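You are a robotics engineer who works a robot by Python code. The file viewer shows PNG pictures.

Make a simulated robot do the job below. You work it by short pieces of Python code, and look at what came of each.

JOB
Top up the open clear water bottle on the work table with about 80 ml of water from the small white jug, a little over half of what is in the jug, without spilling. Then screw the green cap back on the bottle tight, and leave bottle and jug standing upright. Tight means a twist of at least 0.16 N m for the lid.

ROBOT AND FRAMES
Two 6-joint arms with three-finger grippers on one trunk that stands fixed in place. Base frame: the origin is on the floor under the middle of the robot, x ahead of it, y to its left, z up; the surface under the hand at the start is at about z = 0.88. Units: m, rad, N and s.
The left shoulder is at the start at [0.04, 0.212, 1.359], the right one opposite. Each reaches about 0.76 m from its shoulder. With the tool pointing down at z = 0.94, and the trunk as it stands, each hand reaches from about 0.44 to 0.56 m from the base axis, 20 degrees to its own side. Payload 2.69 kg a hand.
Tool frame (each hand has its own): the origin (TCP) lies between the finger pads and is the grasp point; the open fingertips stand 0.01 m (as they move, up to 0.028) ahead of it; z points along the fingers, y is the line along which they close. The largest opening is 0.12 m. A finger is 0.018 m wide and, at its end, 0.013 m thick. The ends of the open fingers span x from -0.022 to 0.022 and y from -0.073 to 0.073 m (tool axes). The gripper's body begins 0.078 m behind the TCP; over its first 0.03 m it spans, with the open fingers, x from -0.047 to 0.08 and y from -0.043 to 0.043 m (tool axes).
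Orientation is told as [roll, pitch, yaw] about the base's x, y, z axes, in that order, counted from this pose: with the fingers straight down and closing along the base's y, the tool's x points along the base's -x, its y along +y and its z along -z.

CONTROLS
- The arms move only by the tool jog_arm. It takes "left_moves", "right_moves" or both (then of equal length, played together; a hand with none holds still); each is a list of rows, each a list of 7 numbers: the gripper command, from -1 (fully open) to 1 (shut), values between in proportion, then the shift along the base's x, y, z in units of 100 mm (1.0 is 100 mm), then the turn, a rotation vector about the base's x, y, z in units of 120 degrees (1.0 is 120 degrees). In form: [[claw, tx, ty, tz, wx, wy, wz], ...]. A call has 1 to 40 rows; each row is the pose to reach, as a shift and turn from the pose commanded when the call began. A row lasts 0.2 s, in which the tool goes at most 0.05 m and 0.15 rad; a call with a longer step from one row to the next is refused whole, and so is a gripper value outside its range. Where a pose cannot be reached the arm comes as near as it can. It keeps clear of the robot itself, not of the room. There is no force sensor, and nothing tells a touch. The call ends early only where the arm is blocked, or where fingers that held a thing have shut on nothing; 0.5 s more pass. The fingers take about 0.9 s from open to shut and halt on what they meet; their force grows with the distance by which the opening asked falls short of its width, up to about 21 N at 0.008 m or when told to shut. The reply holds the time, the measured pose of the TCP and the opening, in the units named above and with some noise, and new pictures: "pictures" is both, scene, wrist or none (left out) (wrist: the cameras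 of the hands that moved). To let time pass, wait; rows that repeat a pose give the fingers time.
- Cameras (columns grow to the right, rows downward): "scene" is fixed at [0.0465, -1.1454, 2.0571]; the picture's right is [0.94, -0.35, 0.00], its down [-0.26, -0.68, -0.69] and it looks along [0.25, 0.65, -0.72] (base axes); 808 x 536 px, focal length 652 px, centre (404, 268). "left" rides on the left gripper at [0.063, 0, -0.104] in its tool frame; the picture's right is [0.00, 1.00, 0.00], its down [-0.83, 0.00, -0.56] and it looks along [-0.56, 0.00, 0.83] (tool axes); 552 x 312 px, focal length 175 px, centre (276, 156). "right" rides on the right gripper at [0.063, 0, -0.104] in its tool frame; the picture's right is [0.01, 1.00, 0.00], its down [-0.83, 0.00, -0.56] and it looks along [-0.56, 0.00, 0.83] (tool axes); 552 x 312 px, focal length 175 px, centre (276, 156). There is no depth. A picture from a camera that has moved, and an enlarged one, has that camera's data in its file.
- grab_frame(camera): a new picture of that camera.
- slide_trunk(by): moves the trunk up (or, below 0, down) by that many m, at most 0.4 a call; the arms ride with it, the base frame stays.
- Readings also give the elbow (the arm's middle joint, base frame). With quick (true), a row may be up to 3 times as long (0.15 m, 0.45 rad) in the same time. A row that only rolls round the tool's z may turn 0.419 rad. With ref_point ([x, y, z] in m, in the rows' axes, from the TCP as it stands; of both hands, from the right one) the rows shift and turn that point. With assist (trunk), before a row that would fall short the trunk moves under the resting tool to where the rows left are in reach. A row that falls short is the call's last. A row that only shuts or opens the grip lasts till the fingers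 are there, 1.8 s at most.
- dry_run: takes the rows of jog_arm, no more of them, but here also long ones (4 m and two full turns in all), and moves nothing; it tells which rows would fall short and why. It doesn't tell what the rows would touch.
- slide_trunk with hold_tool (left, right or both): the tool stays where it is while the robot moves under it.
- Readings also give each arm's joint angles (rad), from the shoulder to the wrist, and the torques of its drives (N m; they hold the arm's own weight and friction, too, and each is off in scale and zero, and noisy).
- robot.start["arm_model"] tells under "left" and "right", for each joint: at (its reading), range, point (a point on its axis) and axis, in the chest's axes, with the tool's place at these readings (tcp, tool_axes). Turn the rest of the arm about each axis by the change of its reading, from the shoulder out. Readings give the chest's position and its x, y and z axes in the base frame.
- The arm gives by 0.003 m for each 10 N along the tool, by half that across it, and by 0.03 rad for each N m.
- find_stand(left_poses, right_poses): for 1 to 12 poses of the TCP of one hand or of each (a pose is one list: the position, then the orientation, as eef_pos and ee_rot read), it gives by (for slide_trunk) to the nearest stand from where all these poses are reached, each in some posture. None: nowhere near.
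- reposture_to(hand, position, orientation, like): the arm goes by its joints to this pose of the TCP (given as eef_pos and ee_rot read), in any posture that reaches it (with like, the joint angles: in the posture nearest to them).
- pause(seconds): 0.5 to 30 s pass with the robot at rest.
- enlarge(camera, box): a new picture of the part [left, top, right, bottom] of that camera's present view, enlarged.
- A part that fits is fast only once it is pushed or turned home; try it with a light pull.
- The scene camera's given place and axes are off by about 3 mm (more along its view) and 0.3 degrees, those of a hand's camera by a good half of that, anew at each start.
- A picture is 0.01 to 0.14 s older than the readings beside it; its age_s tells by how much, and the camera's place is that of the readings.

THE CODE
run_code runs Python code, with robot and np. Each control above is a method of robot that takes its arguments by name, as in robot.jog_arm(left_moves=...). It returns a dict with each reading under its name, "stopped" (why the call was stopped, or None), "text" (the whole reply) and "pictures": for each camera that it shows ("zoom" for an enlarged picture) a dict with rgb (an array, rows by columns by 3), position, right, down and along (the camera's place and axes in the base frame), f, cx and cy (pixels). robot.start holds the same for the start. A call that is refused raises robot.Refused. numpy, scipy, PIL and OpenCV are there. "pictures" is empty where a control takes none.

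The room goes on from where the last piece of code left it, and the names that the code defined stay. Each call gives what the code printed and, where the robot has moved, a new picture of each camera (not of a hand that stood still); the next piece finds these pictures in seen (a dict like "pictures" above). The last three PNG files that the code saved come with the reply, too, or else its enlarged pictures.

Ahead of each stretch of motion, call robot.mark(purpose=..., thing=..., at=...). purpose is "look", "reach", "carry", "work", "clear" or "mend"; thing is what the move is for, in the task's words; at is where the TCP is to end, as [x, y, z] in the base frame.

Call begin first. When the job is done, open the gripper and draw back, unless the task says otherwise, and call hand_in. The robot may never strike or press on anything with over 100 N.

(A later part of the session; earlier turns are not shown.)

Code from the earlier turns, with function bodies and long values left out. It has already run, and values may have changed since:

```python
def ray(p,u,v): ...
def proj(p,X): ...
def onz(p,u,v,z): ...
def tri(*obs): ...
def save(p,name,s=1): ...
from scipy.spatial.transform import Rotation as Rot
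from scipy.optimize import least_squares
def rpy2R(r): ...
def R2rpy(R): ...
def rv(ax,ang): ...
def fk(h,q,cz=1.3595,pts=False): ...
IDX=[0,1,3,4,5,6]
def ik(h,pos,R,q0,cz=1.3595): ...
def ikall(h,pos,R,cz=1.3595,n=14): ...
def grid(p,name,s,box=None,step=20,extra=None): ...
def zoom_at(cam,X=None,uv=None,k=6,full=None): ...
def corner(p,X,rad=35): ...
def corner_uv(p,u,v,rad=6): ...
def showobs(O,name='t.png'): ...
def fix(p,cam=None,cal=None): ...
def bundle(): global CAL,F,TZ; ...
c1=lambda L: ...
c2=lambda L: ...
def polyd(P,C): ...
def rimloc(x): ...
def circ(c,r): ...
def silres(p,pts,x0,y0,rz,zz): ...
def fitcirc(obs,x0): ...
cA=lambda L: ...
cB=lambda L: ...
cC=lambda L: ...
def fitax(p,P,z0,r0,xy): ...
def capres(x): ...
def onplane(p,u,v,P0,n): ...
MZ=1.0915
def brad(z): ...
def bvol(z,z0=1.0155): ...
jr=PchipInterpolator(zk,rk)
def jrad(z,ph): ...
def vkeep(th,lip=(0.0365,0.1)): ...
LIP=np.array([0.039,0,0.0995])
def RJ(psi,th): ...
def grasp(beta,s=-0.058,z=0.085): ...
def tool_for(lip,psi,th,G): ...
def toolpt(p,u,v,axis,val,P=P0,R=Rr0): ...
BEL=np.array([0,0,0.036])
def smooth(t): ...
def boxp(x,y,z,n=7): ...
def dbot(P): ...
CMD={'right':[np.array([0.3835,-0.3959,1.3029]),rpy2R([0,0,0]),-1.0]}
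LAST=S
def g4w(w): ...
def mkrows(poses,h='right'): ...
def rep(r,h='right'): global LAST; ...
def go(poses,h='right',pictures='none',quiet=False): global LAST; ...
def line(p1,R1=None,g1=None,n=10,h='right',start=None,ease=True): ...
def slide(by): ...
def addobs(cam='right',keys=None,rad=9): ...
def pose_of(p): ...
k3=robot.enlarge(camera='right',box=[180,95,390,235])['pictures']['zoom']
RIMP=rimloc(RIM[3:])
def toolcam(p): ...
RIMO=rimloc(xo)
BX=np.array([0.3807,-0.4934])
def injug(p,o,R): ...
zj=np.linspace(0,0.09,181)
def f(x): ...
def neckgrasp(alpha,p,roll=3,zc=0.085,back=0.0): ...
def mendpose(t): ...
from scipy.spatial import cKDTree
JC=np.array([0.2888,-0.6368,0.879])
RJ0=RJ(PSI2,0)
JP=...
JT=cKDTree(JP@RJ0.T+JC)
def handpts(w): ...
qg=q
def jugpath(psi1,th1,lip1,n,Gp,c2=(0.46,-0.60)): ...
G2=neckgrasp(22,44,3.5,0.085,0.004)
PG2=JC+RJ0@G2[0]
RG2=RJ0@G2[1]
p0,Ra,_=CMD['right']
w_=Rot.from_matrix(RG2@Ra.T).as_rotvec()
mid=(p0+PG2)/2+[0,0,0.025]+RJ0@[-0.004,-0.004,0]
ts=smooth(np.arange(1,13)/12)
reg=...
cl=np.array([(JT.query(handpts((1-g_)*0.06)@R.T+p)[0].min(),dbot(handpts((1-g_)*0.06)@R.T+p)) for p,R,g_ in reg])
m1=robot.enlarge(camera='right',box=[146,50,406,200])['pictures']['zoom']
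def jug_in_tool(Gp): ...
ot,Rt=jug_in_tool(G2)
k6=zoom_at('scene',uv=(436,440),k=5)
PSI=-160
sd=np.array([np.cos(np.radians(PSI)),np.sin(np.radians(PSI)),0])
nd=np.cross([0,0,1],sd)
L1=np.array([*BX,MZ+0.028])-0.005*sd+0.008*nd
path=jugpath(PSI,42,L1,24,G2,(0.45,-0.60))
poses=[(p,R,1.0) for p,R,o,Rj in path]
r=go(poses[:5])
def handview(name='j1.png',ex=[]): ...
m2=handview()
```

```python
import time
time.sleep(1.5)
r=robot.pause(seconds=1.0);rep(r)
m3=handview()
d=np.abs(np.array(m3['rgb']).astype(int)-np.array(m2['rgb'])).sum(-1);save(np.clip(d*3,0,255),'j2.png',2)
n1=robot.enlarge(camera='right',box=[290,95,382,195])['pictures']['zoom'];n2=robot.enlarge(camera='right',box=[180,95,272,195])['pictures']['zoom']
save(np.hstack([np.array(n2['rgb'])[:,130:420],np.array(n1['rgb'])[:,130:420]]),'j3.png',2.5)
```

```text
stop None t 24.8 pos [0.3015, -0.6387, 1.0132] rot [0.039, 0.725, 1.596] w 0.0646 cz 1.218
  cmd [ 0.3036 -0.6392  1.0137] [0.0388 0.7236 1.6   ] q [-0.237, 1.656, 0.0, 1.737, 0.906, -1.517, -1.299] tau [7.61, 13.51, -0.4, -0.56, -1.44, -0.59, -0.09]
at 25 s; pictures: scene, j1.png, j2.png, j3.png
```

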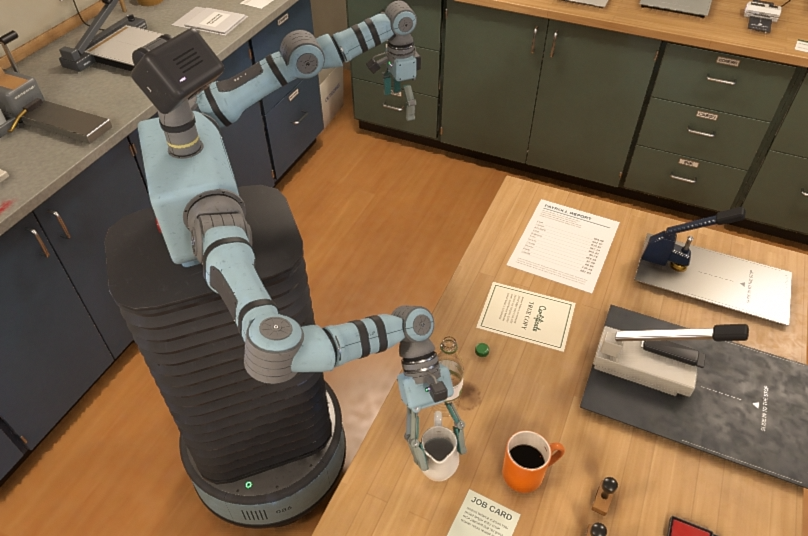

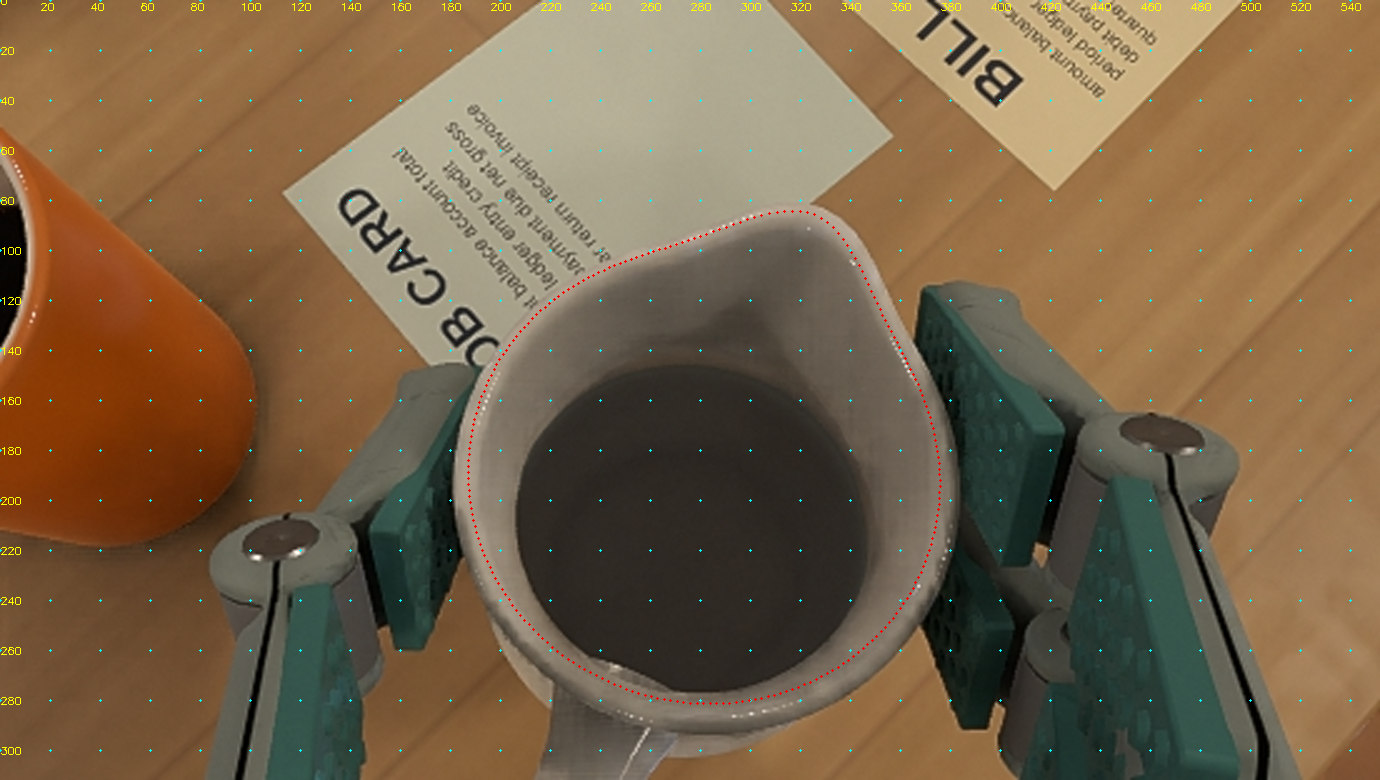

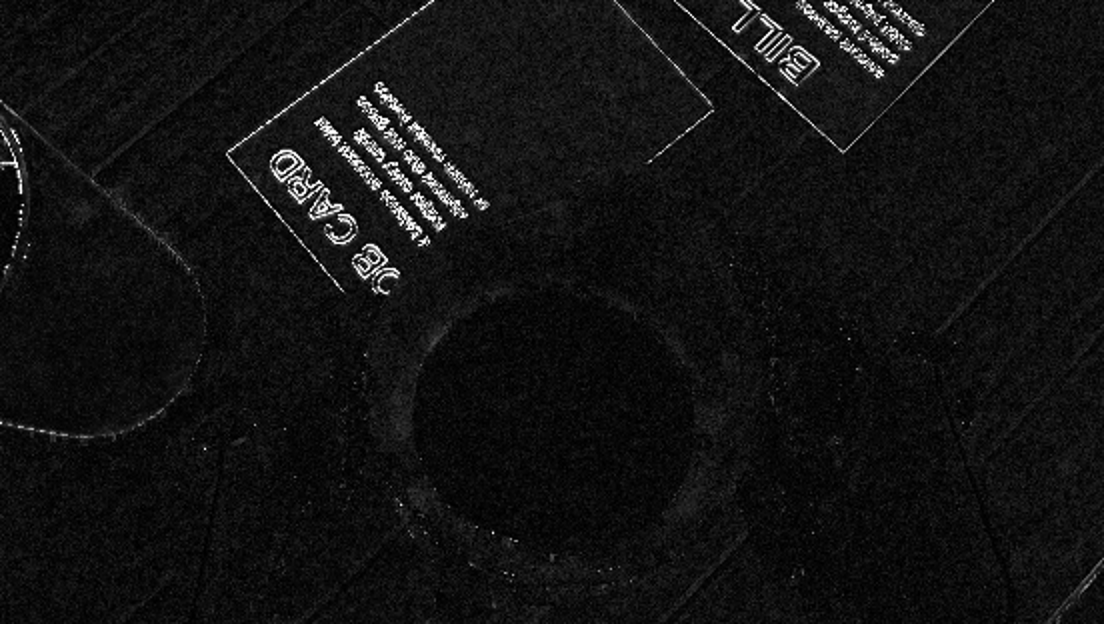

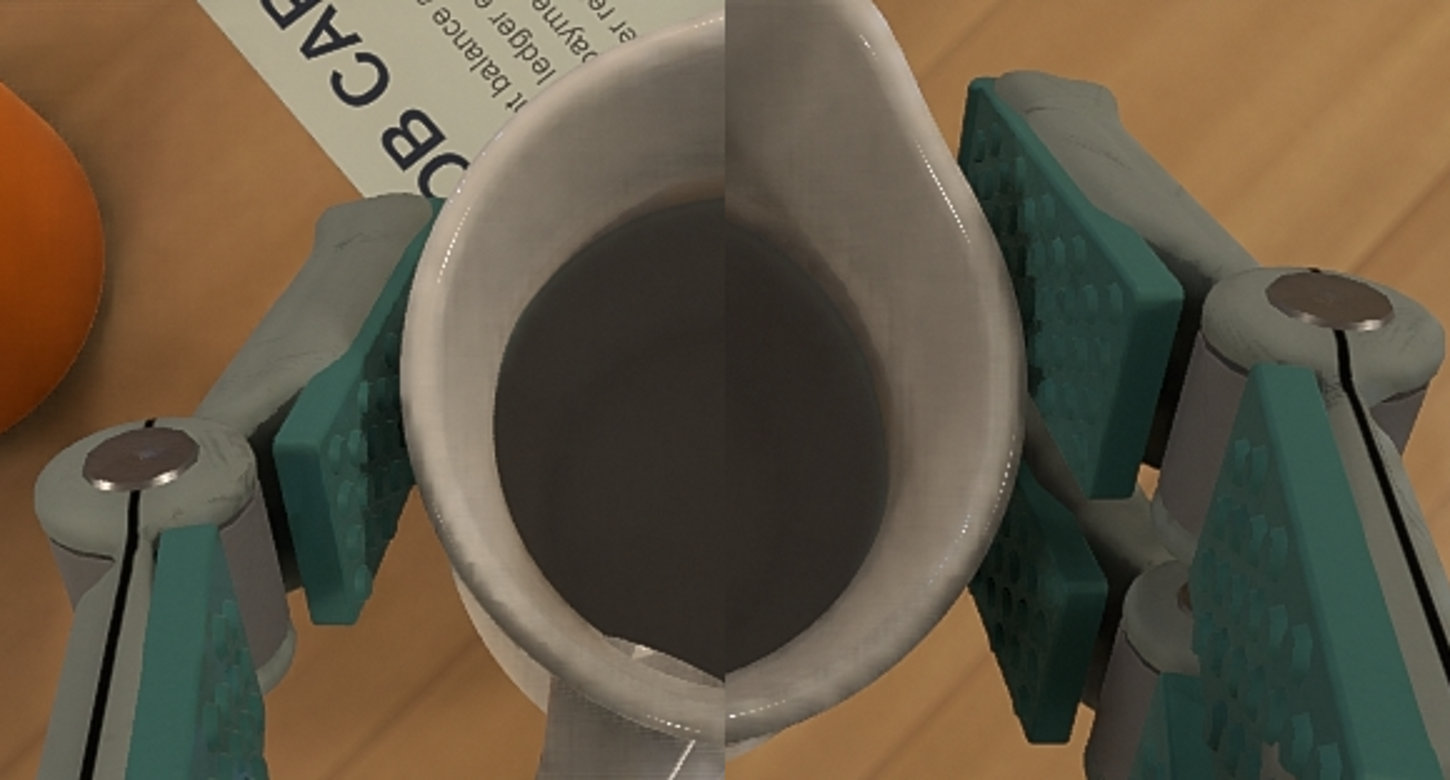

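```python
r=go(poses[5:13])
m4=handview()
k6=zoom_at('scene',X=path[12][2]+[0,0.02,0.05],k=5);grid(fix(k6),'j2.png',1.5,None,0,[(RIMP@path[12][3].T+path[12][2],(255,0,0))])
```

```text
stop None t 26.9 pos [0.3786, -0.6134, 1.1261] rot [-0.172, 0.227, 1.099] w 0.0646 cz 1.218
  cmd [ 0.378  -0.6149  1.1243] [-0.1717  0.2243  1.1004] q [-0.517, 2.232, 0.0, 1.077, 2.119, -1.239, -1.447] tau [11.47, 10.86, -0.44, -4.28, -0.5, 0.2, -0.09]
at 27 s; pictures: scene, right, j1.png, j2.png
```

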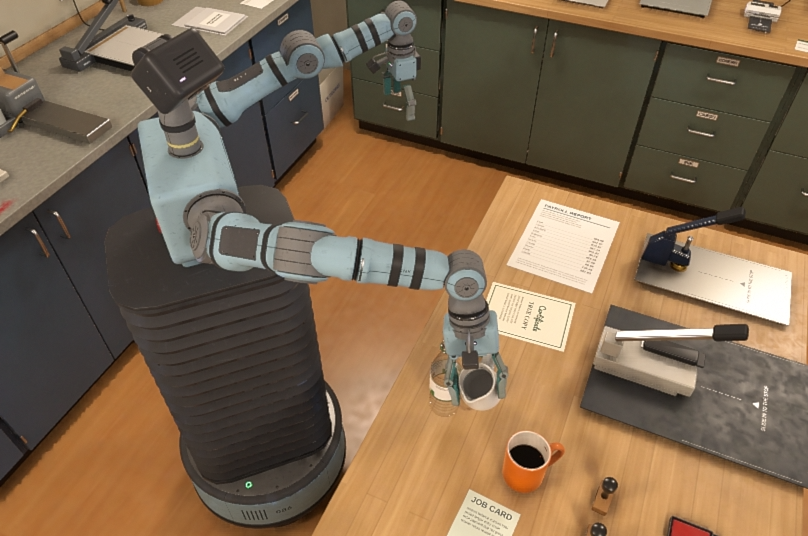

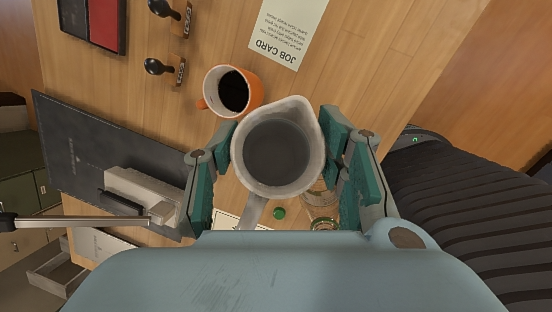

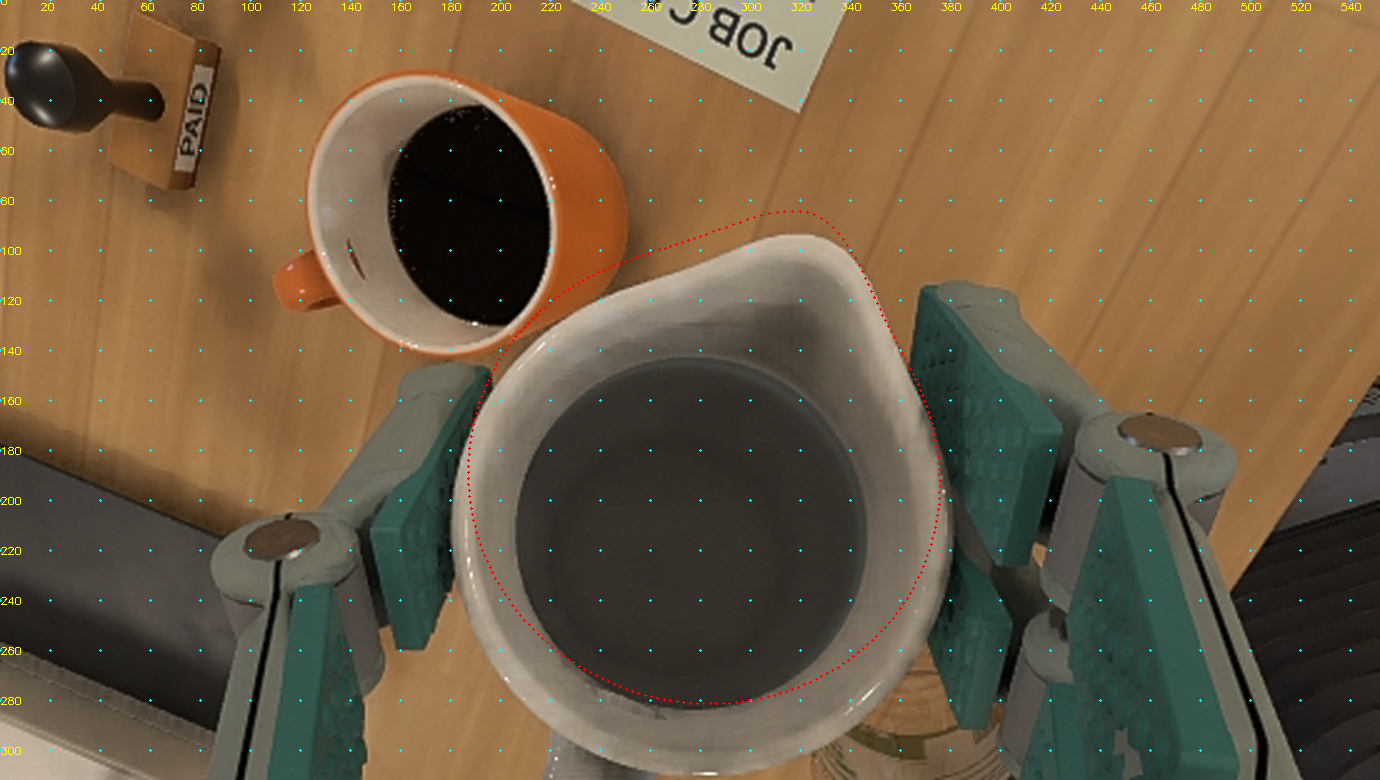

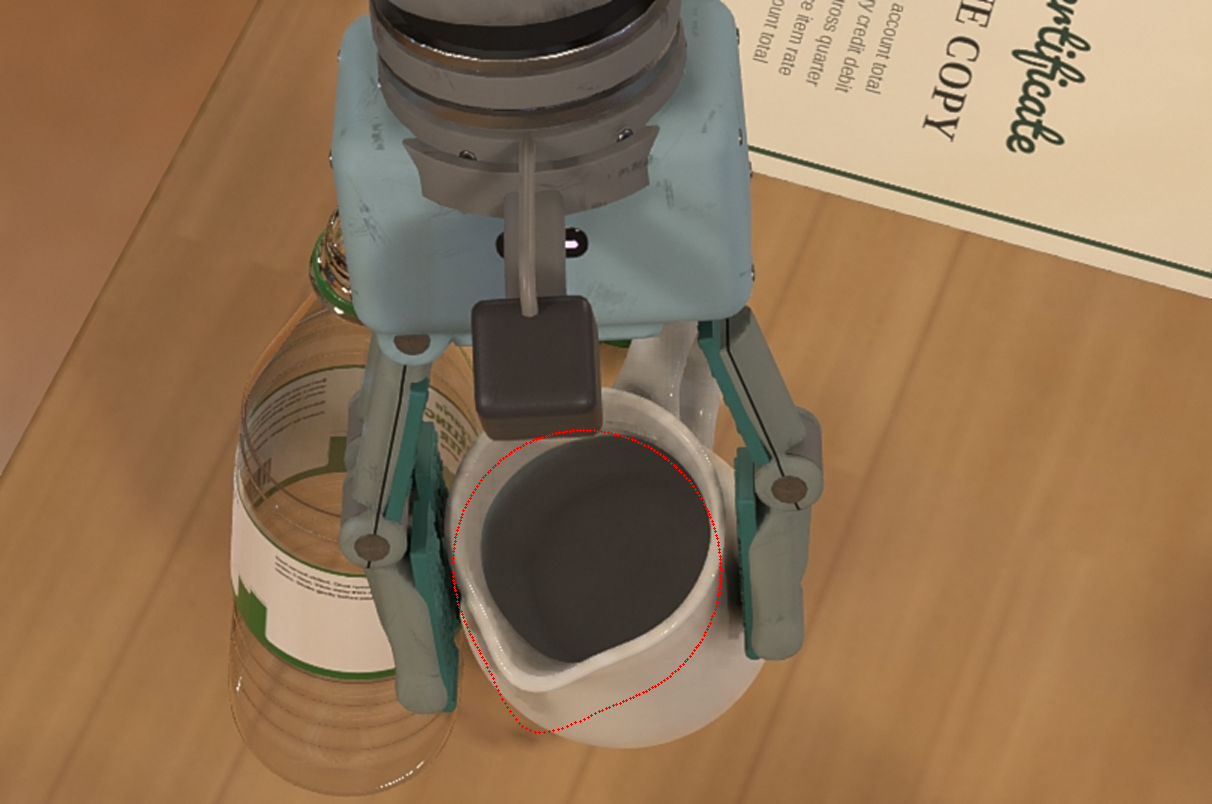

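```python
I3=np.eye(3);Z3=np.zeros(3)
for nm,pp,L in (('w.0646',m4,(('D1 tip',(922,290),0.022),('D1 base',(1032,433),0.022),('D1 base in',(1000,565),0.004),('D2 base',(985,628),-0.004),('D2 base out',(964,727),-0.022),('S tip',(490,372),0.009),('S base',(398,533),0.009),('S base-',(420,648),-0.009))),
   ('w.048',k3,(('D1 tip',(831,55),0.022),('D1 tip in',(818,175),0.004),('D2 tip',(801,316),-0.022),('D1 base',(925,205),0.022),('D1 base in',(902,346),0.004),('D2 base out',(868,520),-0.022),('S tip',(481,143),0.009),('S tip-',(489,247),-0.009),('S base',(402,313),0.009),('S base-',(424,437),-0.009)))):
    for n,uv,x in L: print(nm,n,toolpt(toolcam(pp),uv[0]/2.5,uv[1]/2.5,0,x,Z3,I3))
def fitjug(hm,hp,sm,sp,ss,Pc,Rc,x0=None):
    Hc=toolcam(hm);Sc=fix(sm)
    def un(x): return ot+x[:3],Rot.from_rotvec(x[3:6]).as_matrix()@Rt
    def f(x):
        o,R=un(x);ow,Rw=Pc+x[6:]+Rc@o,Rc@R
        return np.r_[0.3*polyd(hp,proj(Hc,RIMP@R.T+o)),0.4*polyd(sp,proj(Sc,RIMP@Rw.T+ow)),1000*silres(injug(Sc,ow,Rw),ss,0,0,jr(zj),zj),x[6:]*300]
    s=least_squares(f,np.zeros(9) if x0 is None else x0,x_scale=[.001]*3+[.02]*3+[.001]*3);o,R=un(s.x)
    print('rms',np.std(s.fun),'tcp corr',s.x[6:],'ypr',Rot.from_matrix(Rc@R).as_euler('ZYX',degrees=True))
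    return o,R
hp=np.array([(463,520),(480,430),(520,365),(580,318),(660,288),(740,260),(800,246),(842,262),(865,305),(895,375),(925,445),(941,520),(930,605),(890,682),(815,738),(710,761),(610,740),(530,685),(480,605)])/2.5
sp=np.array([(455,530),(468,470),(610,398),(660,415),(700,460),(716,520),(706,580),(670,626),(620,655),(570,678),(535,685),(508,670),(485,630),(465,585)])/1.5
ss=np.array([(510,697),(560,733),(630,747),(700,730),(750,687),(765,662),(720,460),(735,476)])/1.5
Pc,Rc=np.array([0.3783,-0.6141,1.1252]),rpy2R([-0.172,0.227,1.099])
o4,R4=fitjug(m4,hp,k6,sp,ss,Pc,Rc)
Dm=R4@Rt.T;tv=o4-Dm@ot;w=Rot.from_matrix(Dm).as_rotvec();print('rot in tool',np.degrees(w))
piv=np.linalg.lstsq(I3-Dm,tv,rcond=0.05)[0];ax=w/w[1]
for y in (-0.033,0.033):
    Pp=piv+ax*(y-piv[1]);print('pivot tool',Pp,'jug',R4.T@(Pp-o4))
for n,Pp in (('S+',(0.009,-0.0323,0.027)),('S0',(0.0,-0.0323,0.027)),('S-',(-0.009,-0.0323,0.027)),('D1+',(0.022,0.0323,0.027)),('D1-',(0.004,0.0323,0.027)),('D2+',(-0.004,0.0323,0.027)),('D2 0',(-0.013,0.0323,0.027)),('D2-',(-0.022,0.0323,0.027))):
    X=R4.T@(np.array(Pp)-o4);X0=Rt.T@(np.array(Pp)-ot);print(n,X,round(np.hypot(*X[:2])-float(jr(X[2])),4),' before',X0,round(np.hypot(*X0[:2])-float(jr(X0[2])),4))
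RW=RIMO@R4.T+o4;print(RW[RW[:,1].argmax()],RW[RW[:,1].argmin()])
```

```text
w.0646 D1 tip [0.022  0.0328 0.0269]
w.0646 D1 base [ 0.022   0.0345 -0.0205]
w.0646 D1 base in [ 0.004   0.0351 -0.0188]
w.0646 D2 base [-0.004   0.0343 -0.0206]
w.0646 D2 base out [-0.022   0.0353 -0.0191]
w.0646 S tip [ 0.009  -0.0326  0.026 ]
w.0646 S base [ 0.009  -0.0344 -0.0205]
w.0646 S base- [-0.009  -0.0351 -0.0191]
w.048 D1 tip [0.022  0.0251 0.0289]
w.048 D1 tip in [0.004  0.0252 0.0285]
w.048 D2 tip [-0.022   0.0254  0.0301]
w.048 D1 base [ 0.022   0.0269 -0.0188]
w.048 D1 base in [ 0.004   0.0277 -0.0172]
w.048 D2 base out [-0.022   0.0274 -0.0177]
w.048 S tip [ 0.009  -0.0249  0.0279]
w.048 S tip- [-0.009  -0.0253  0.0293]
w.048 S base [ 0.009  -0.0268 -0.019 ]
w.048 S base- [-0.009  -0.0267 -0.0178]
rms 0.4144647719845162 tcp corr [ 0.0006  0.0017 -0.002 ] ypr [-135.5638   24.5241    3.4493]
rot in tool [-1.0617 11.2607  0.1712]
pivot tool [-0.0135 -0.033   0.0213] jug [-0.0091  0.0306  0.0613]
pivot tool [-0.0198  0.033   0.0223] jug [ 0.0124 -0.0321  0.0601]
S+ [0.0111 0.0388 0.0694] 0.0092  before [0.0093 0.0379 0.0735] 0.0087
S0 [0.0044 0.0357 0.0643] 0.0036  before [0.0036 0.0352 0.0671] 0.0038
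S- [-0.0023  0.0326  0.0592] -0.0011  before [-0.002   0.0325  0.0606] -0.0008
D1+ [ 0.0458 -0.0162  0.08  ] 0.0193  before [ 0.0416 -0.018   0.0868] 0.016
D1- [ 0.0324 -0.0224  0.0698] 0.0083  before [ 0.0303 -0.0234  0.0739] 0.008
D2+ [ 0.0264 -0.0252  0.0652] 0.0044  before [ 0.0253 -0.0258  0.0682] 0.0047
D2 0 [ 0.0197 -0.0283  0.0601] 0.001  before [ 0.0196 -0.0285  0.0617] 0.0016
D2- [ 0.013  -0.0314  0.055 ] -0.0009  before [ 0.014  -0.0312  0.0552] -0.0005
[ 0.003   0.0317 -0.009 ] [ 0.0052 -0.0306 -0.0116]
at 27 s; pictures: none, as the robot has not moved
```

```python
def bellygrasp(alpha,p,s_=-0.004,z_=0.047):
    Ra_=rv([0,0,1],np.radians(alpha));Rg=Ra_@rv([0,1,0],-np.radians(90-p))@np.diag([1.,-1,-1])
    return Ra_@[s_,0,z_]-0.0255*Rg[:,2],Rg
for al,pp in ((20,53),):
    G3=bellygrasp(al,pp);p,R=JC+RJ0@G3[0],RJ0@G3[1]
    for w in (0.09,0.074):
        H_=handpts(w);Hw=H_@R.T+p;print(w,JT.query(Hw)[0].min(),JT.query(Hw[H_[:,2]<-0.01])[0].min(),dbot(Hw))
    path=jugpath(PSI,42,L1,14,G3,(0.45,-0.60));L2=np.array([*BX,MZ+0.009])-0.003*sd
    path+=[(*tool_for(L2,PSI,th,G3),L2-RJ(PSI,th)@LIP,RJ(PSI,th)) for th in (46,52,62,72)]
    q=qg
    for p,R,o,Rj in path:
        q,e=ik('right',p,R,q,1.218);print('  ',p,q[IDX].round(2),round(e,4),round(dbot(JP@Rj.T+o),3),round(dbot(handpts(0.074)@R.T+p),3))
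G4=(-R4.T@o4,R4.T)
p0,Ra,_=CMD['right'];pe,Re=JC+[0,0,0.0005]+RJ0@G4[0],RJ0@G4[1];print(pe,R2rpy(Re))
w_=Rot.from_matrix(Re@Ra.T).as_rotvec();mid=np.array([pe[0]+0.035,pe[1]-0.012,p0[2]-0.03])
back=[((1-t)**2*p0+2*t*(1-t)*mid+t*t*pe,Rot.from_rotvec(w_*min(1,t/0.95)).as_matrix()@Ra,1.0) for t in smooth(np.arange(1,13)/12)]
for p,R,_ in back:
    Pw=(JP@R4.T+o4)@R.T+p;print(p,round(Pw[:,2].min(),4),round(dbot(Pw),3),round(dbot(handpts(0.065)@R.T+p),3))
print(robot.dry_run(right_moves=mkrows(back))['text'])
```

```text
0.09 0.009357758340070282 0.01603296000554453 0.014816236996536777
0.074 0.000750983386020742 0.008409488016319282 0.014816236996536777
   [ 0.2913 -0.6179  0.9529] [-0.5   1.73  1.75  0.98 -1.3  -1.07] 0.0 0.064 0.015
   [ 0.2967 -0.6191  0.9707] [-0.38  1.68  1.75  0.99 -1.38 -1.16] 0.0 0.062 0.018
   [ 0.3056 -0.6214  0.997 ] [-0.13  1.57  1.69  1.   -1.52 -1.35] 0.0012 0.058 0.022
   [ 0.3189 -0.6226  1.0273] [-0.14  1.71  1.59  1.24 -1.41 -1.41] 0.0 0.055 0.037
   [ 0.3368 -0.6211  1.0576] [-0.27  1.92  1.43  1.59 -1.25 -1.48] 0.0 0.057 0.056
   [ 0.3576 -0.6151  1.0848] [-0.39  2.06  1.25  1.92 -1.19 -1.54] 0.0 0.058 0.075
   [ 0.3791 -0.6033  1.1067] [-0.48  2.16  1.11  2.17 -1.2  -1.52] 0.0 0.052 0.066
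   [ 0.3994 -0.5855  1.1225] [-0.52  2.23  1.06  2.3  -1.2  -1.39] 0.0 0.044 0.035
   [ 0.4169 -0.5629  1.1323] [-0.52  2.28  1.09  2.36 -1.17 -1.2 ] 0.0 0.033 0.016
   [ 0.4304 -0.5376  1.137 ] [-0.52  2.34  1.16  2.37 -1.13 -1.01] 0.0 0.025 0.012
   [ 0.4395 -0.5126  1.1379] [-0.53  2.41  1.23  2.39 -1.1  -0.86] 0.0 0.021 0.01
   [ 0.4441 -0.4913  1.1365] [-0.52  2.45  1.29  2.39 -1.07 -0.76] 0.0 0.02 0.021
   [ 0.4457 -0.4765  1.1347] [-0.52  2.48  1.34  2.39 -1.04 -0.71] 0.0 0.021 0.031
   [ 0.446  -0.4711  1.1339] [-0.52  2.49  1.36  2.39 -1.03 -0.69] 0.0 0.022 0.035
   [ 0.4403 -0.4647  1.1193] [-0.45  2.42  1.5   2.29 -0.93 -0.59] 0.0 0.006 0.035
   [ 0.4381 -0.4655  1.1258] [-0.35  2.32  1.58  2.19 -0.88 -0.53] 0.0 0.008 0.037
   [ 0.4331 -0.4673  1.1359] [-0.14  2.12  1.71  1.97 -0.86 -0.4 ] 0.0 0.009 0.04
   [ 0.4266 -0.4697  1.145 ] [ 0.23  1.73  1.81  1.62 -1.1  -0.29] 0.0 0.008 0.041
[ 0.2889 -0.6393  0.9676] [0.0595 0.6047 1.6189]
[ 0.3759 -0.6163  1.1231] 1.0329 0.053 0.082
[ 0.3701 -0.62    1.1194] 1.0288 0.054 0.088
[ 0.3616 -0.6251  1.1126] 1.0216 0.057 0.092
[ 0.3512 -0.6305  1.1023] 1.011 0.056 0.087
[ 0.34   -0.6355  1.0881] 0.9967 0.055 0.08
[ 0.3286 -0.6392  1.0702] 0.9789 0.053 0.071
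[ 0.3179 -0.6415  1.0493] 0.9585 0.05 0.06
[ 0.3083 -0.6423  1.0268] 0.9368 0.054 0.046
[ 0.3003 -0.6419  1.0048] 0.9157 0.059 0.035
[ 0.2941 -0.6408  0.9858] 0.8975 0.062 0.029
[ 0.2902 -0.6398  0.9725] 0.8845 0.064 0.03
[ 0.2889 -0.6393  0.9676] 0.8795 0.065 0.03
right hand would fall short: row 10, 11, 12 (row 10: the arm can't take that pose from this posture; short by 0.018 m and 0.052 rad; the last pose is in reach with the trunk moved by 0.05 m; with assist the robot looks for a place from which the rows are in reach)
at 27 s; pictures: scene
```

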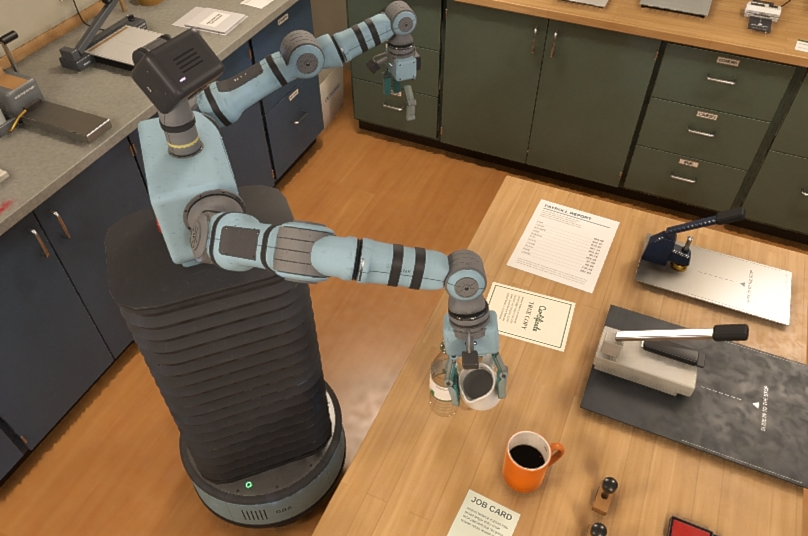

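```python
JC=np.array([0.306,-0.650,0.879]);PSI2=-114;JY=np.radians(PSI2);RJ0=RJ(PSI2,0);JT=cKDTree(JP@RJ0.T+JC)
p0,Ra,_=CMD['right'];pe,Re=JC+[0,0,0.0005]+RJ0@G4[0],RJ0@G4[1];print(pe,R2rpy(Re))
w_=Rot.from_matrix(Re@Ra.T).as_rotvec();mid=np.array([pe[0]+0.025,pe[1]-0.005,p0[2]-0.04])
back=[((1-t)**2*p0+2*t*(1-t)*mid+t*t*pe,Rot.from_rotvec(w_*min(1,t/0.97)).as_matrix()@Ra,1.0) for t in smooth(np.arange(1,12)/11)]
q=np.array(LAST['right_joint angles'])
for p,R,_ in back:
    q,e=ik('right',p,R,q,1.218)
    Pw=(JP@R4.T+o4)@R.T+p;print(p,q[IDX].round(2),round(Pw[:,2].min(),4),round(dbot(Pw),3),round(dbot(handpts(0.065)@R.T+p),3))
for al in (20,23,26):
    G3=bellygrasp(al,53);p,R=JC+RJ0@G3[0],RJ0@G3[1]
    for w in (0.09,0.074):
        H_=handpts(w);Hw=H_@R.T+p;print(al,w,JT.query(Hw)[0].min(),JT.query(Hw[H_[:,2]<-0.01])[0].min(),dbot(Hw))
    path=jugpath(PSI,42,L1,22,G3,(0.46,-0.60))
    print(robot.dry_run(right_moves=mkrows(back+[(p,R,1.0)]+[(a_,b_,1.0) for a_,b_,_,_ in path]+[(*tool_for(L2,PSI,th,G3),1.0) for th in (50,58,66,72)]))['text'])
```

```text
[ 0.306  -0.6525  0.9676] [0.0595 0.6047 1.584 ]
[ 0.3759 -0.6169  1.1224] [-0.52  2.22  1.07  2.11 -1.24 -1.46] 1.0322 0.053 0.082
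[ 0.37   -0.622   1.1168] [-0.51  2.2   1.1   2.06 -1.23 -1.47] 1.0261 0.055 0.089
[ 0.3616 -0.6289  1.1072] [-0.49  2.17  1.14  1.97 -1.22 -1.47] 1.0161 0.059 0.089
[ 0.3517 -0.6362  1.0934] [-0.47  2.12  1.21  1.86 -1.21 -1.46] 1.002 0.06 0.083
[ 0.3415 -0.6428  1.0755] [-0.45  2.07  1.28  1.73 -1.2  -1.44] 0.9841 0.058 0.077
[ 0.3317 -0.648   1.0541] [-0.45  2.01  1.35  1.6  -1.2  -1.41] 0.9631 0.055 0.07
[ 0.323  -0.6512  1.0308] [-0.46  1.95  1.41  1.47 -1.19 -1.38] 0.9404 0.056 0.056
[ 0.3158 -0.6528  1.0077] [-0.5   1.92  1.47  1.36 -1.17 -1.34] 0.9181 0.061 0.039
[ 0.3105 -0.653   0.9873] [-0.56  1.9   1.5   1.29 -1.14 -1.3 ] 0.8987 0.065 0.024
[ 0.3071 -0.6527  0.973 ] [-0.62  1.9   1.52  1.25 -1.11 -1.27] 0.8849 0.067 0.016
[ 0.306  -0.6525  0.9676] [-0.64  1.9   1.52  1.24 -1.09 -1.25] 0.8795 0.067 0.015
20 0.09 0.009357758340070297 0.01603296000554452 0.001473716280772606
20 0.074 0.0007509833860207228 0.008409488016319296 0.001473716280772606
every row is in reach
23 0.09 0.009330402505391775 0.016062202654793505 0.006906308118763455
23 0.074 0.00080321402057689 0.008449510593076878 0.006906308118763455
every row is in reach
26 0.09 0.00933424220458834 0.013742434529737687 0.01226549067592648
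26 0.074 0.0008801981156931458 0.006907900918746663 0.01226549067592648
every row is in reach
at 27 s; pictures: scene
```

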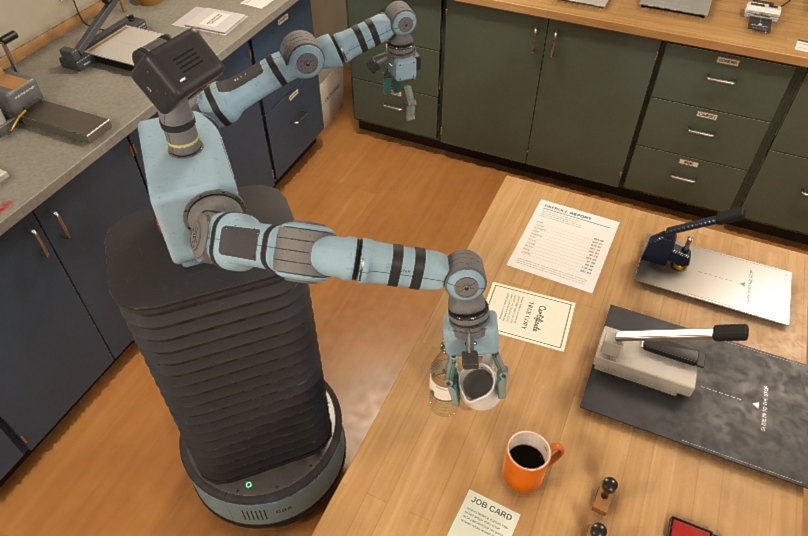

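```python
JC=np.array([0.294,-0.658,0.879]);PSI2=-112;JY=np.radians(PSI2);RJ0=RJ(PSI2,0);JT=cKDTree(JP@RJ0.T+JC)
p0,Ra,_=CMD['right'];pe,Re=JC+[0,0,0.0005]+RJ0@G4[0],RJ0@G4[1]
w_=Rot.from_matrix(Re@Ra.T).as_rotvec();mid=np.array([pe[0]+0.03,pe[1]-0.005,p0[2]-0.04])
back=[((1-t)**2*p0+2*t*(1-t)*mid+t*t*pe,Rot.from_rotvec(w_*min(1,t/0.97)).as_matrix()@Ra,1.0) for t in smooth(np.arange(1,12)/11)]
cl=min(dbot(handpts(0.065)@R.T+p) for p,R,_ in back)
G3=bellygrasp(23,54);p,R=JC+RJ0@G3[0],RJ0@G3[1]
cl2=dbot(handpts(0.09)@R.T+p)
path=jugpath(PSI,42,L1,22,G3,(0.47,-0.60))
cl3=[round(float(dbot(handpts(0.074)@b_.T+a_)),3) for a_,b_,_,_ in path]
tx=robot.dry_run(right_moves=mkrows(back+[(p,R,1.0)]+[(a_,b_,1.0) for a_,b_,_,_ in path]+[(*tool_for(L2,PSI,th,G3),1.0) for th in (50,58,66,72)]))['text']
print(cl,cl2,cl3,tx)
if 'every row' in tx and min(cl,cl2)>0.014:
    robot.mark(purpose='mend',thing='small white jug',at=pe.tolist())
    r=go(back)
    ot,Rt=o4,R4;m5=handview()
    k6=zoom_at('scene',X=JC+[0,0.01,0.07],k=5);grid(fix(k6),'j2.png',1.5,None,0,[(RIMP@RJ0.T+JC,(255,0,0)),(circ(JC,0.0274),(0,255,0))])
```

```text
0.030784725762107383 0.02541145633111989 [0.026, 0.027, 0.026, 0.029, 0.037, 0.049, 0.061, 0.072, 0.081, 0.087, 0.074, 0.053, 0.036, 0.026, 0.022, 0.015, 0.01, 0.014, 0.022, 0.028, 0.032, 0.033] right hand would fall short: row 15, 16, 17 (row 15: the arm can't take that pose from this posture; short by 0.013 m and 0.017 rad; the last pose is in reach with the trunk moved by -0.05 m; with assist the robot looks for a place from which the rows are in reach)
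at 27 s; pictures: scene
```

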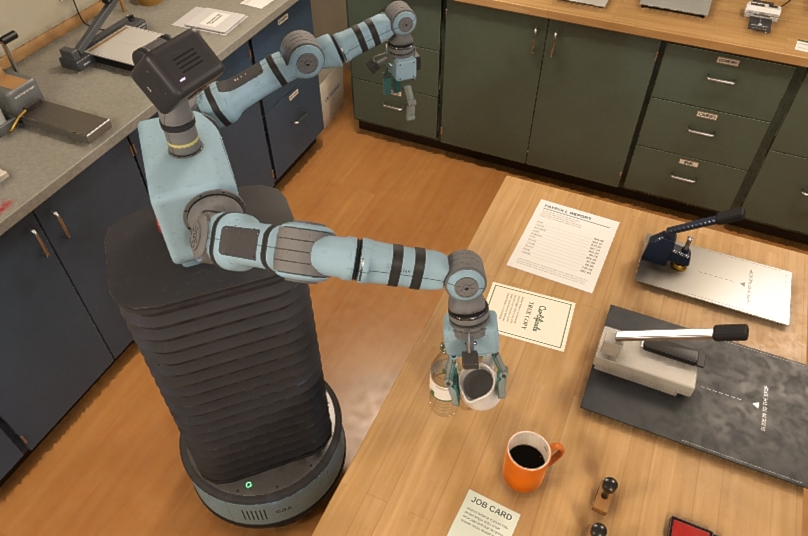

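```python
def jugpath(psi1,th1,lip1,n,Gp,c2=(0.48,-0.58)):
    b0=JC+BEL;b1=np.array(lip1)+RJ(psi1,th1)@(BEL-LIP)
    ctrl=[b0,b0+[0.055,-0.015,0.14],np.array([*c2,b1[2]+0.03]),b1]
    out=[]
    for t in smooth(np.arange(1,n+1)/n):
        bb=(1-t)**3*ctrl[0]+3*t*(1-t)**2*ctrl[1]+3*t*t*(1-t)*ctrl[2]+t**3*ctrl[3]
        psi=np.degrees(JY)+(psi1-np.degrees(JY))*smooth((t-0.15)/0.85);th=th1*np.sin(np.pi/2*np.clip((t-0.04)/0.8,0,1))**1.1
        R=RJ(psi,th);o=bb-R@BEL
        out.append((o+R@Gp[0],R@Gp[1],o,R))
    return out
JC=np.array([0.299,-0.660,0.879]);JT=cKDTree(JP@RJ0.T+JC)
p0,Ra,_=CMD['right'];pe,Re=JC+[0,0,0.0005]+RJ0@G4[0],RJ0@G4[1]
w_=Rot.from_matrix(Re@Ra.T).as_rotvec();mid=np.array([pe[0]+0.03,pe[1]-0.005,p0[2]-0.04])
back=[((1-t)**2*p0+2*t*(1-t)*mid+t*t*pe,Rot.from_rotvec(w_*min(1,t/0.97)).as_matrix()@Ra,1.0) for t in smooth(np.arange(1,12)/11)]
cl=min(dbot(handpts(0.065)@R.T+p) for p,R,_ in back)
G3=bellygrasp(23,54);p,R=JC+RJ0@G3[0],RJ0@G3[1]
cl2=dbot(handpts(0.09)@R.T+p)
path=jugpath(PSI,42,L1,22,G3)
cl3=[round(float(dbot(handpts(0.074)@b_.T+a_)),3) for a_,b_,_,_ in path]
tx=robot.dry_run(right_moves=mkrows(back+[(p,R,1.0)]+[(a_,b_,1.0) for a_,b_,_,_ in path]+[(*tool_for(L2,PSI,th,G3),1.0) for th in (50,58,66,72)]))['text']
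print(cl,cl2,cl3,tx)
if 'every row' in tx and min(cl,cl2)>0.014:
    robot.mark(purpose='mend',thing='small white jug',at=pe.tolist())
    r=go(back)
    ot,Rt=o4,R4;m5=handview()
    k6=zoom_at('scene',X=JC+[0,0.01,0.07],k=5);grid(fix(k6),'j2.png',1.5,None,0,[(RIMP@RJ0.T+JC,(255,0,0)),(circ(JC,0.0274),(0,255,0))])
```

```text
0.02723228281006524 0.022333887402629822 [0.023, 0.021, 0.019, 0.024, 0.033, 0.046, 0.06, 0.069, 0.076, 0.081, 0.066, 0.047, 0.032, 0.027, 0.023, 0.016, 0.014, 0.019, 0.025, 0.03, 0.032, 0.033] every row is in reach
stop None t 29.5 pos [0.2991, -0.6615, 0.9702] rot [0.052, 0.609, 1.613] w 0.0638 cz 1.2193
  cmd [ 0.2991 -0.6625  0.9676] [0.0595 0.6047 1.6189] q [-0.504, 1.78, 0.0, 1.527, 1.131, -1.171, -1.346] tau [4.48, 8.71, -0.38, 0.58, 0.44, -0.29, -0.14]
at 30 s; pictures: scene, right, j1.png, j2.png
```

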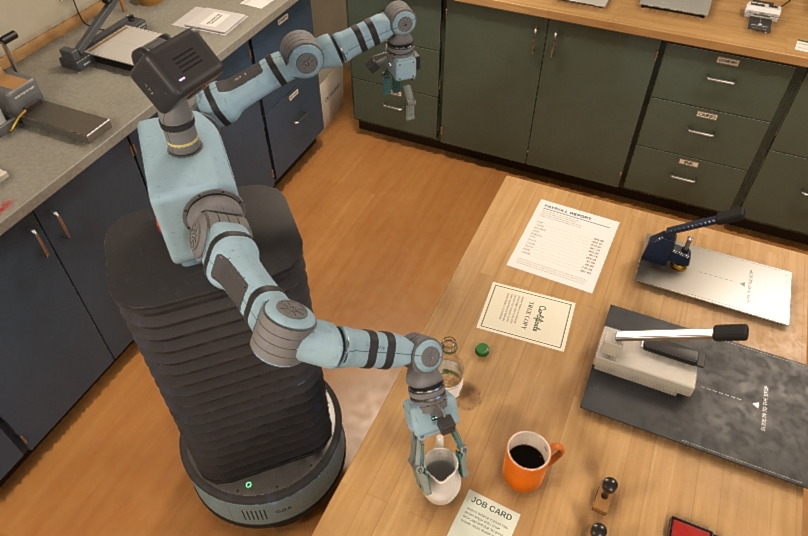

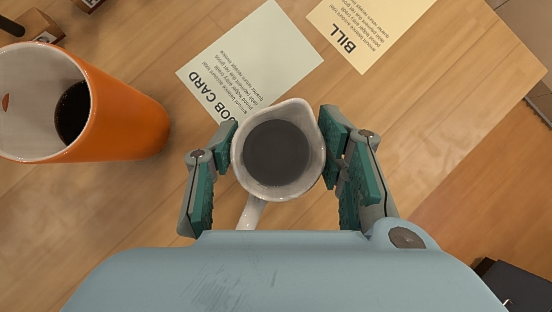

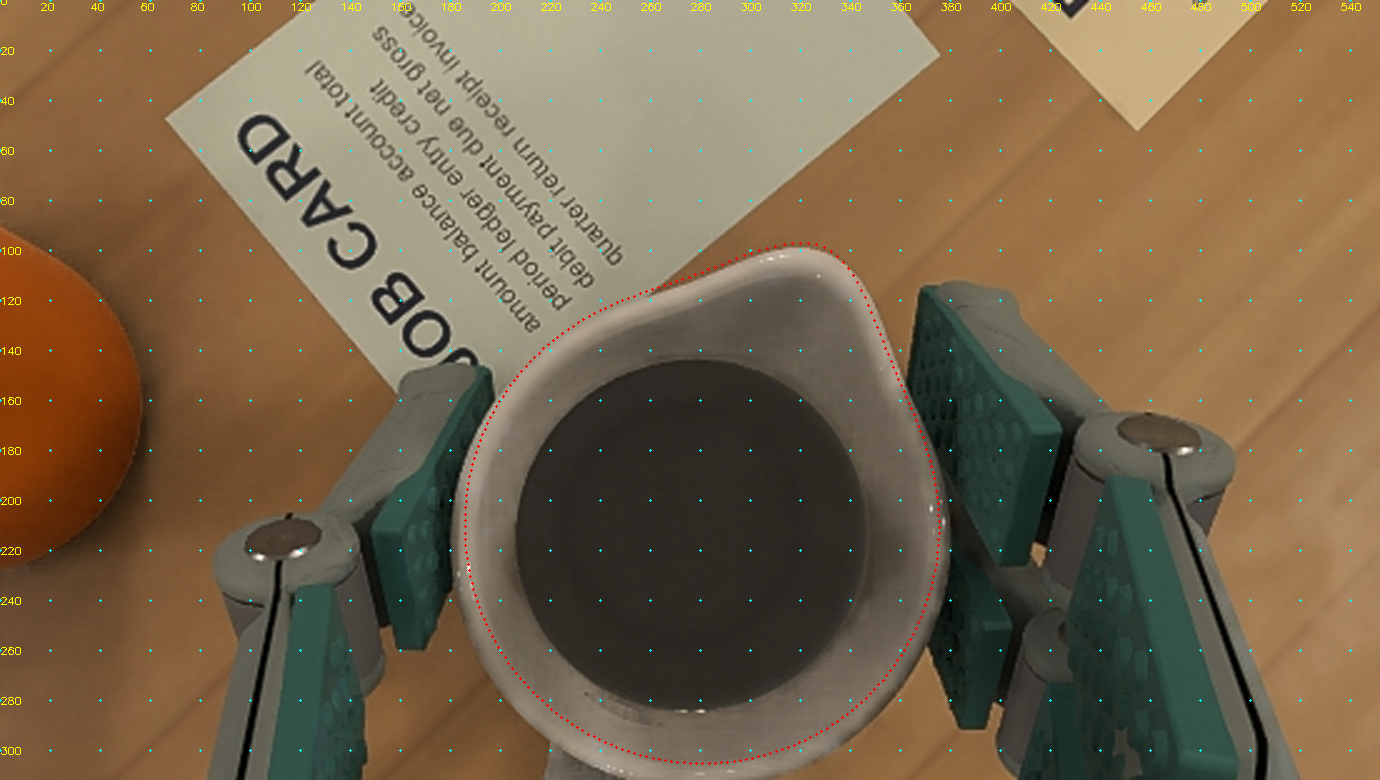

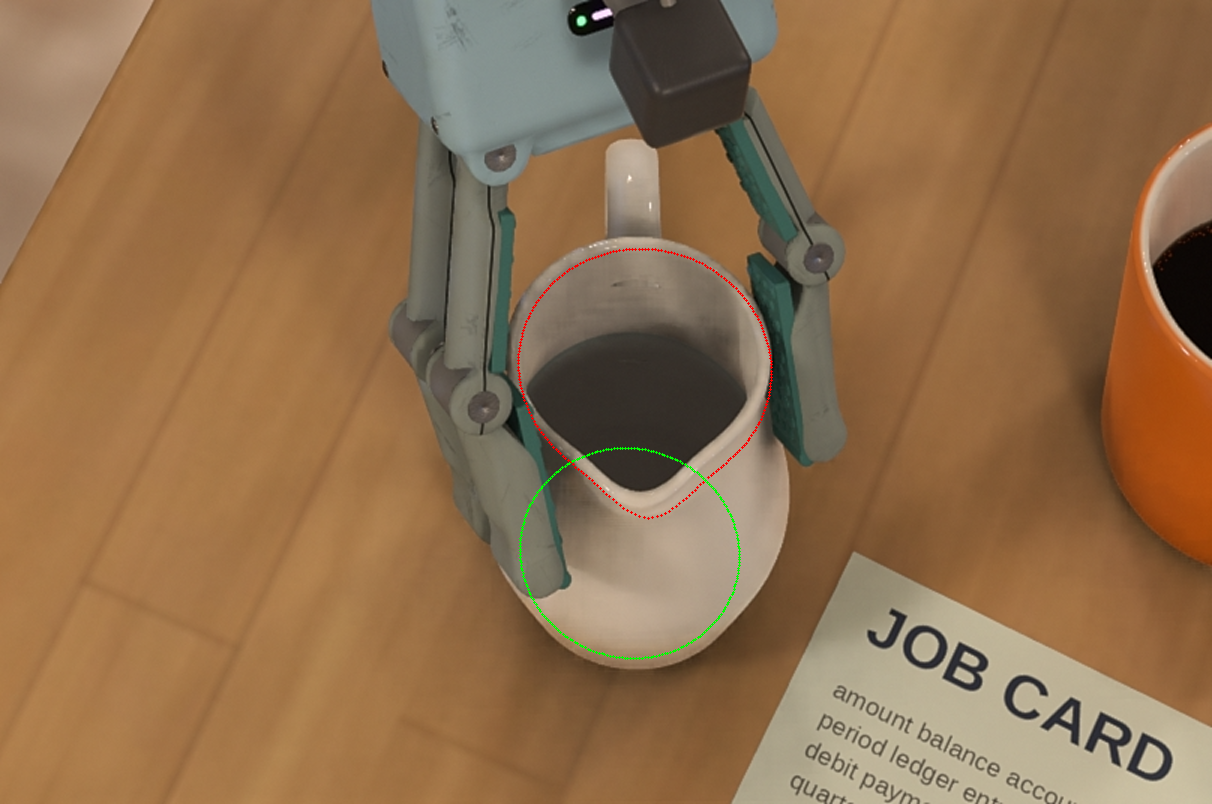

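```python
p0,Ra,_=CMD['right'];eb=JC+RJ0@[-0.024,0,0];Q=rv(RJ0[:,1],np.radians(3))
p1=eb+Q@(p0-eb)+[0,0,0.002];R1=Q@Ra
r=go(line(p1,R1,1.0,2)+[(p1,R1,g4w(0.092))])
m5=handview()
k6=zoom_at('scene',X=JC+[0,0.01,0.07],k=5);grid(fix(k6),'j2.png',1.5,None,0,[(RIMP@RJ0.T+JC,(255,0,0)),(circ(JC,0.0274),(0,255,0))])
```

```text
stop None t 30.6 pos [0.296, -0.6667, 0.9676] rot [0.037, 0.557, 1.605] w 0.0915 cz 1.2182
  cmd [ 0.2973 -0.6668  0.9681] [0.0337 0.557  1.6047] q [-0.428, 1.717, 0.0, 1.489, 1.147, -1.196, -1.443] tau [7.1, 12.36, -0.32, -0.94, -0.77, -0.38, -0.08]
at 31 s; pictures: scene, right, j1.png, j2.png
```

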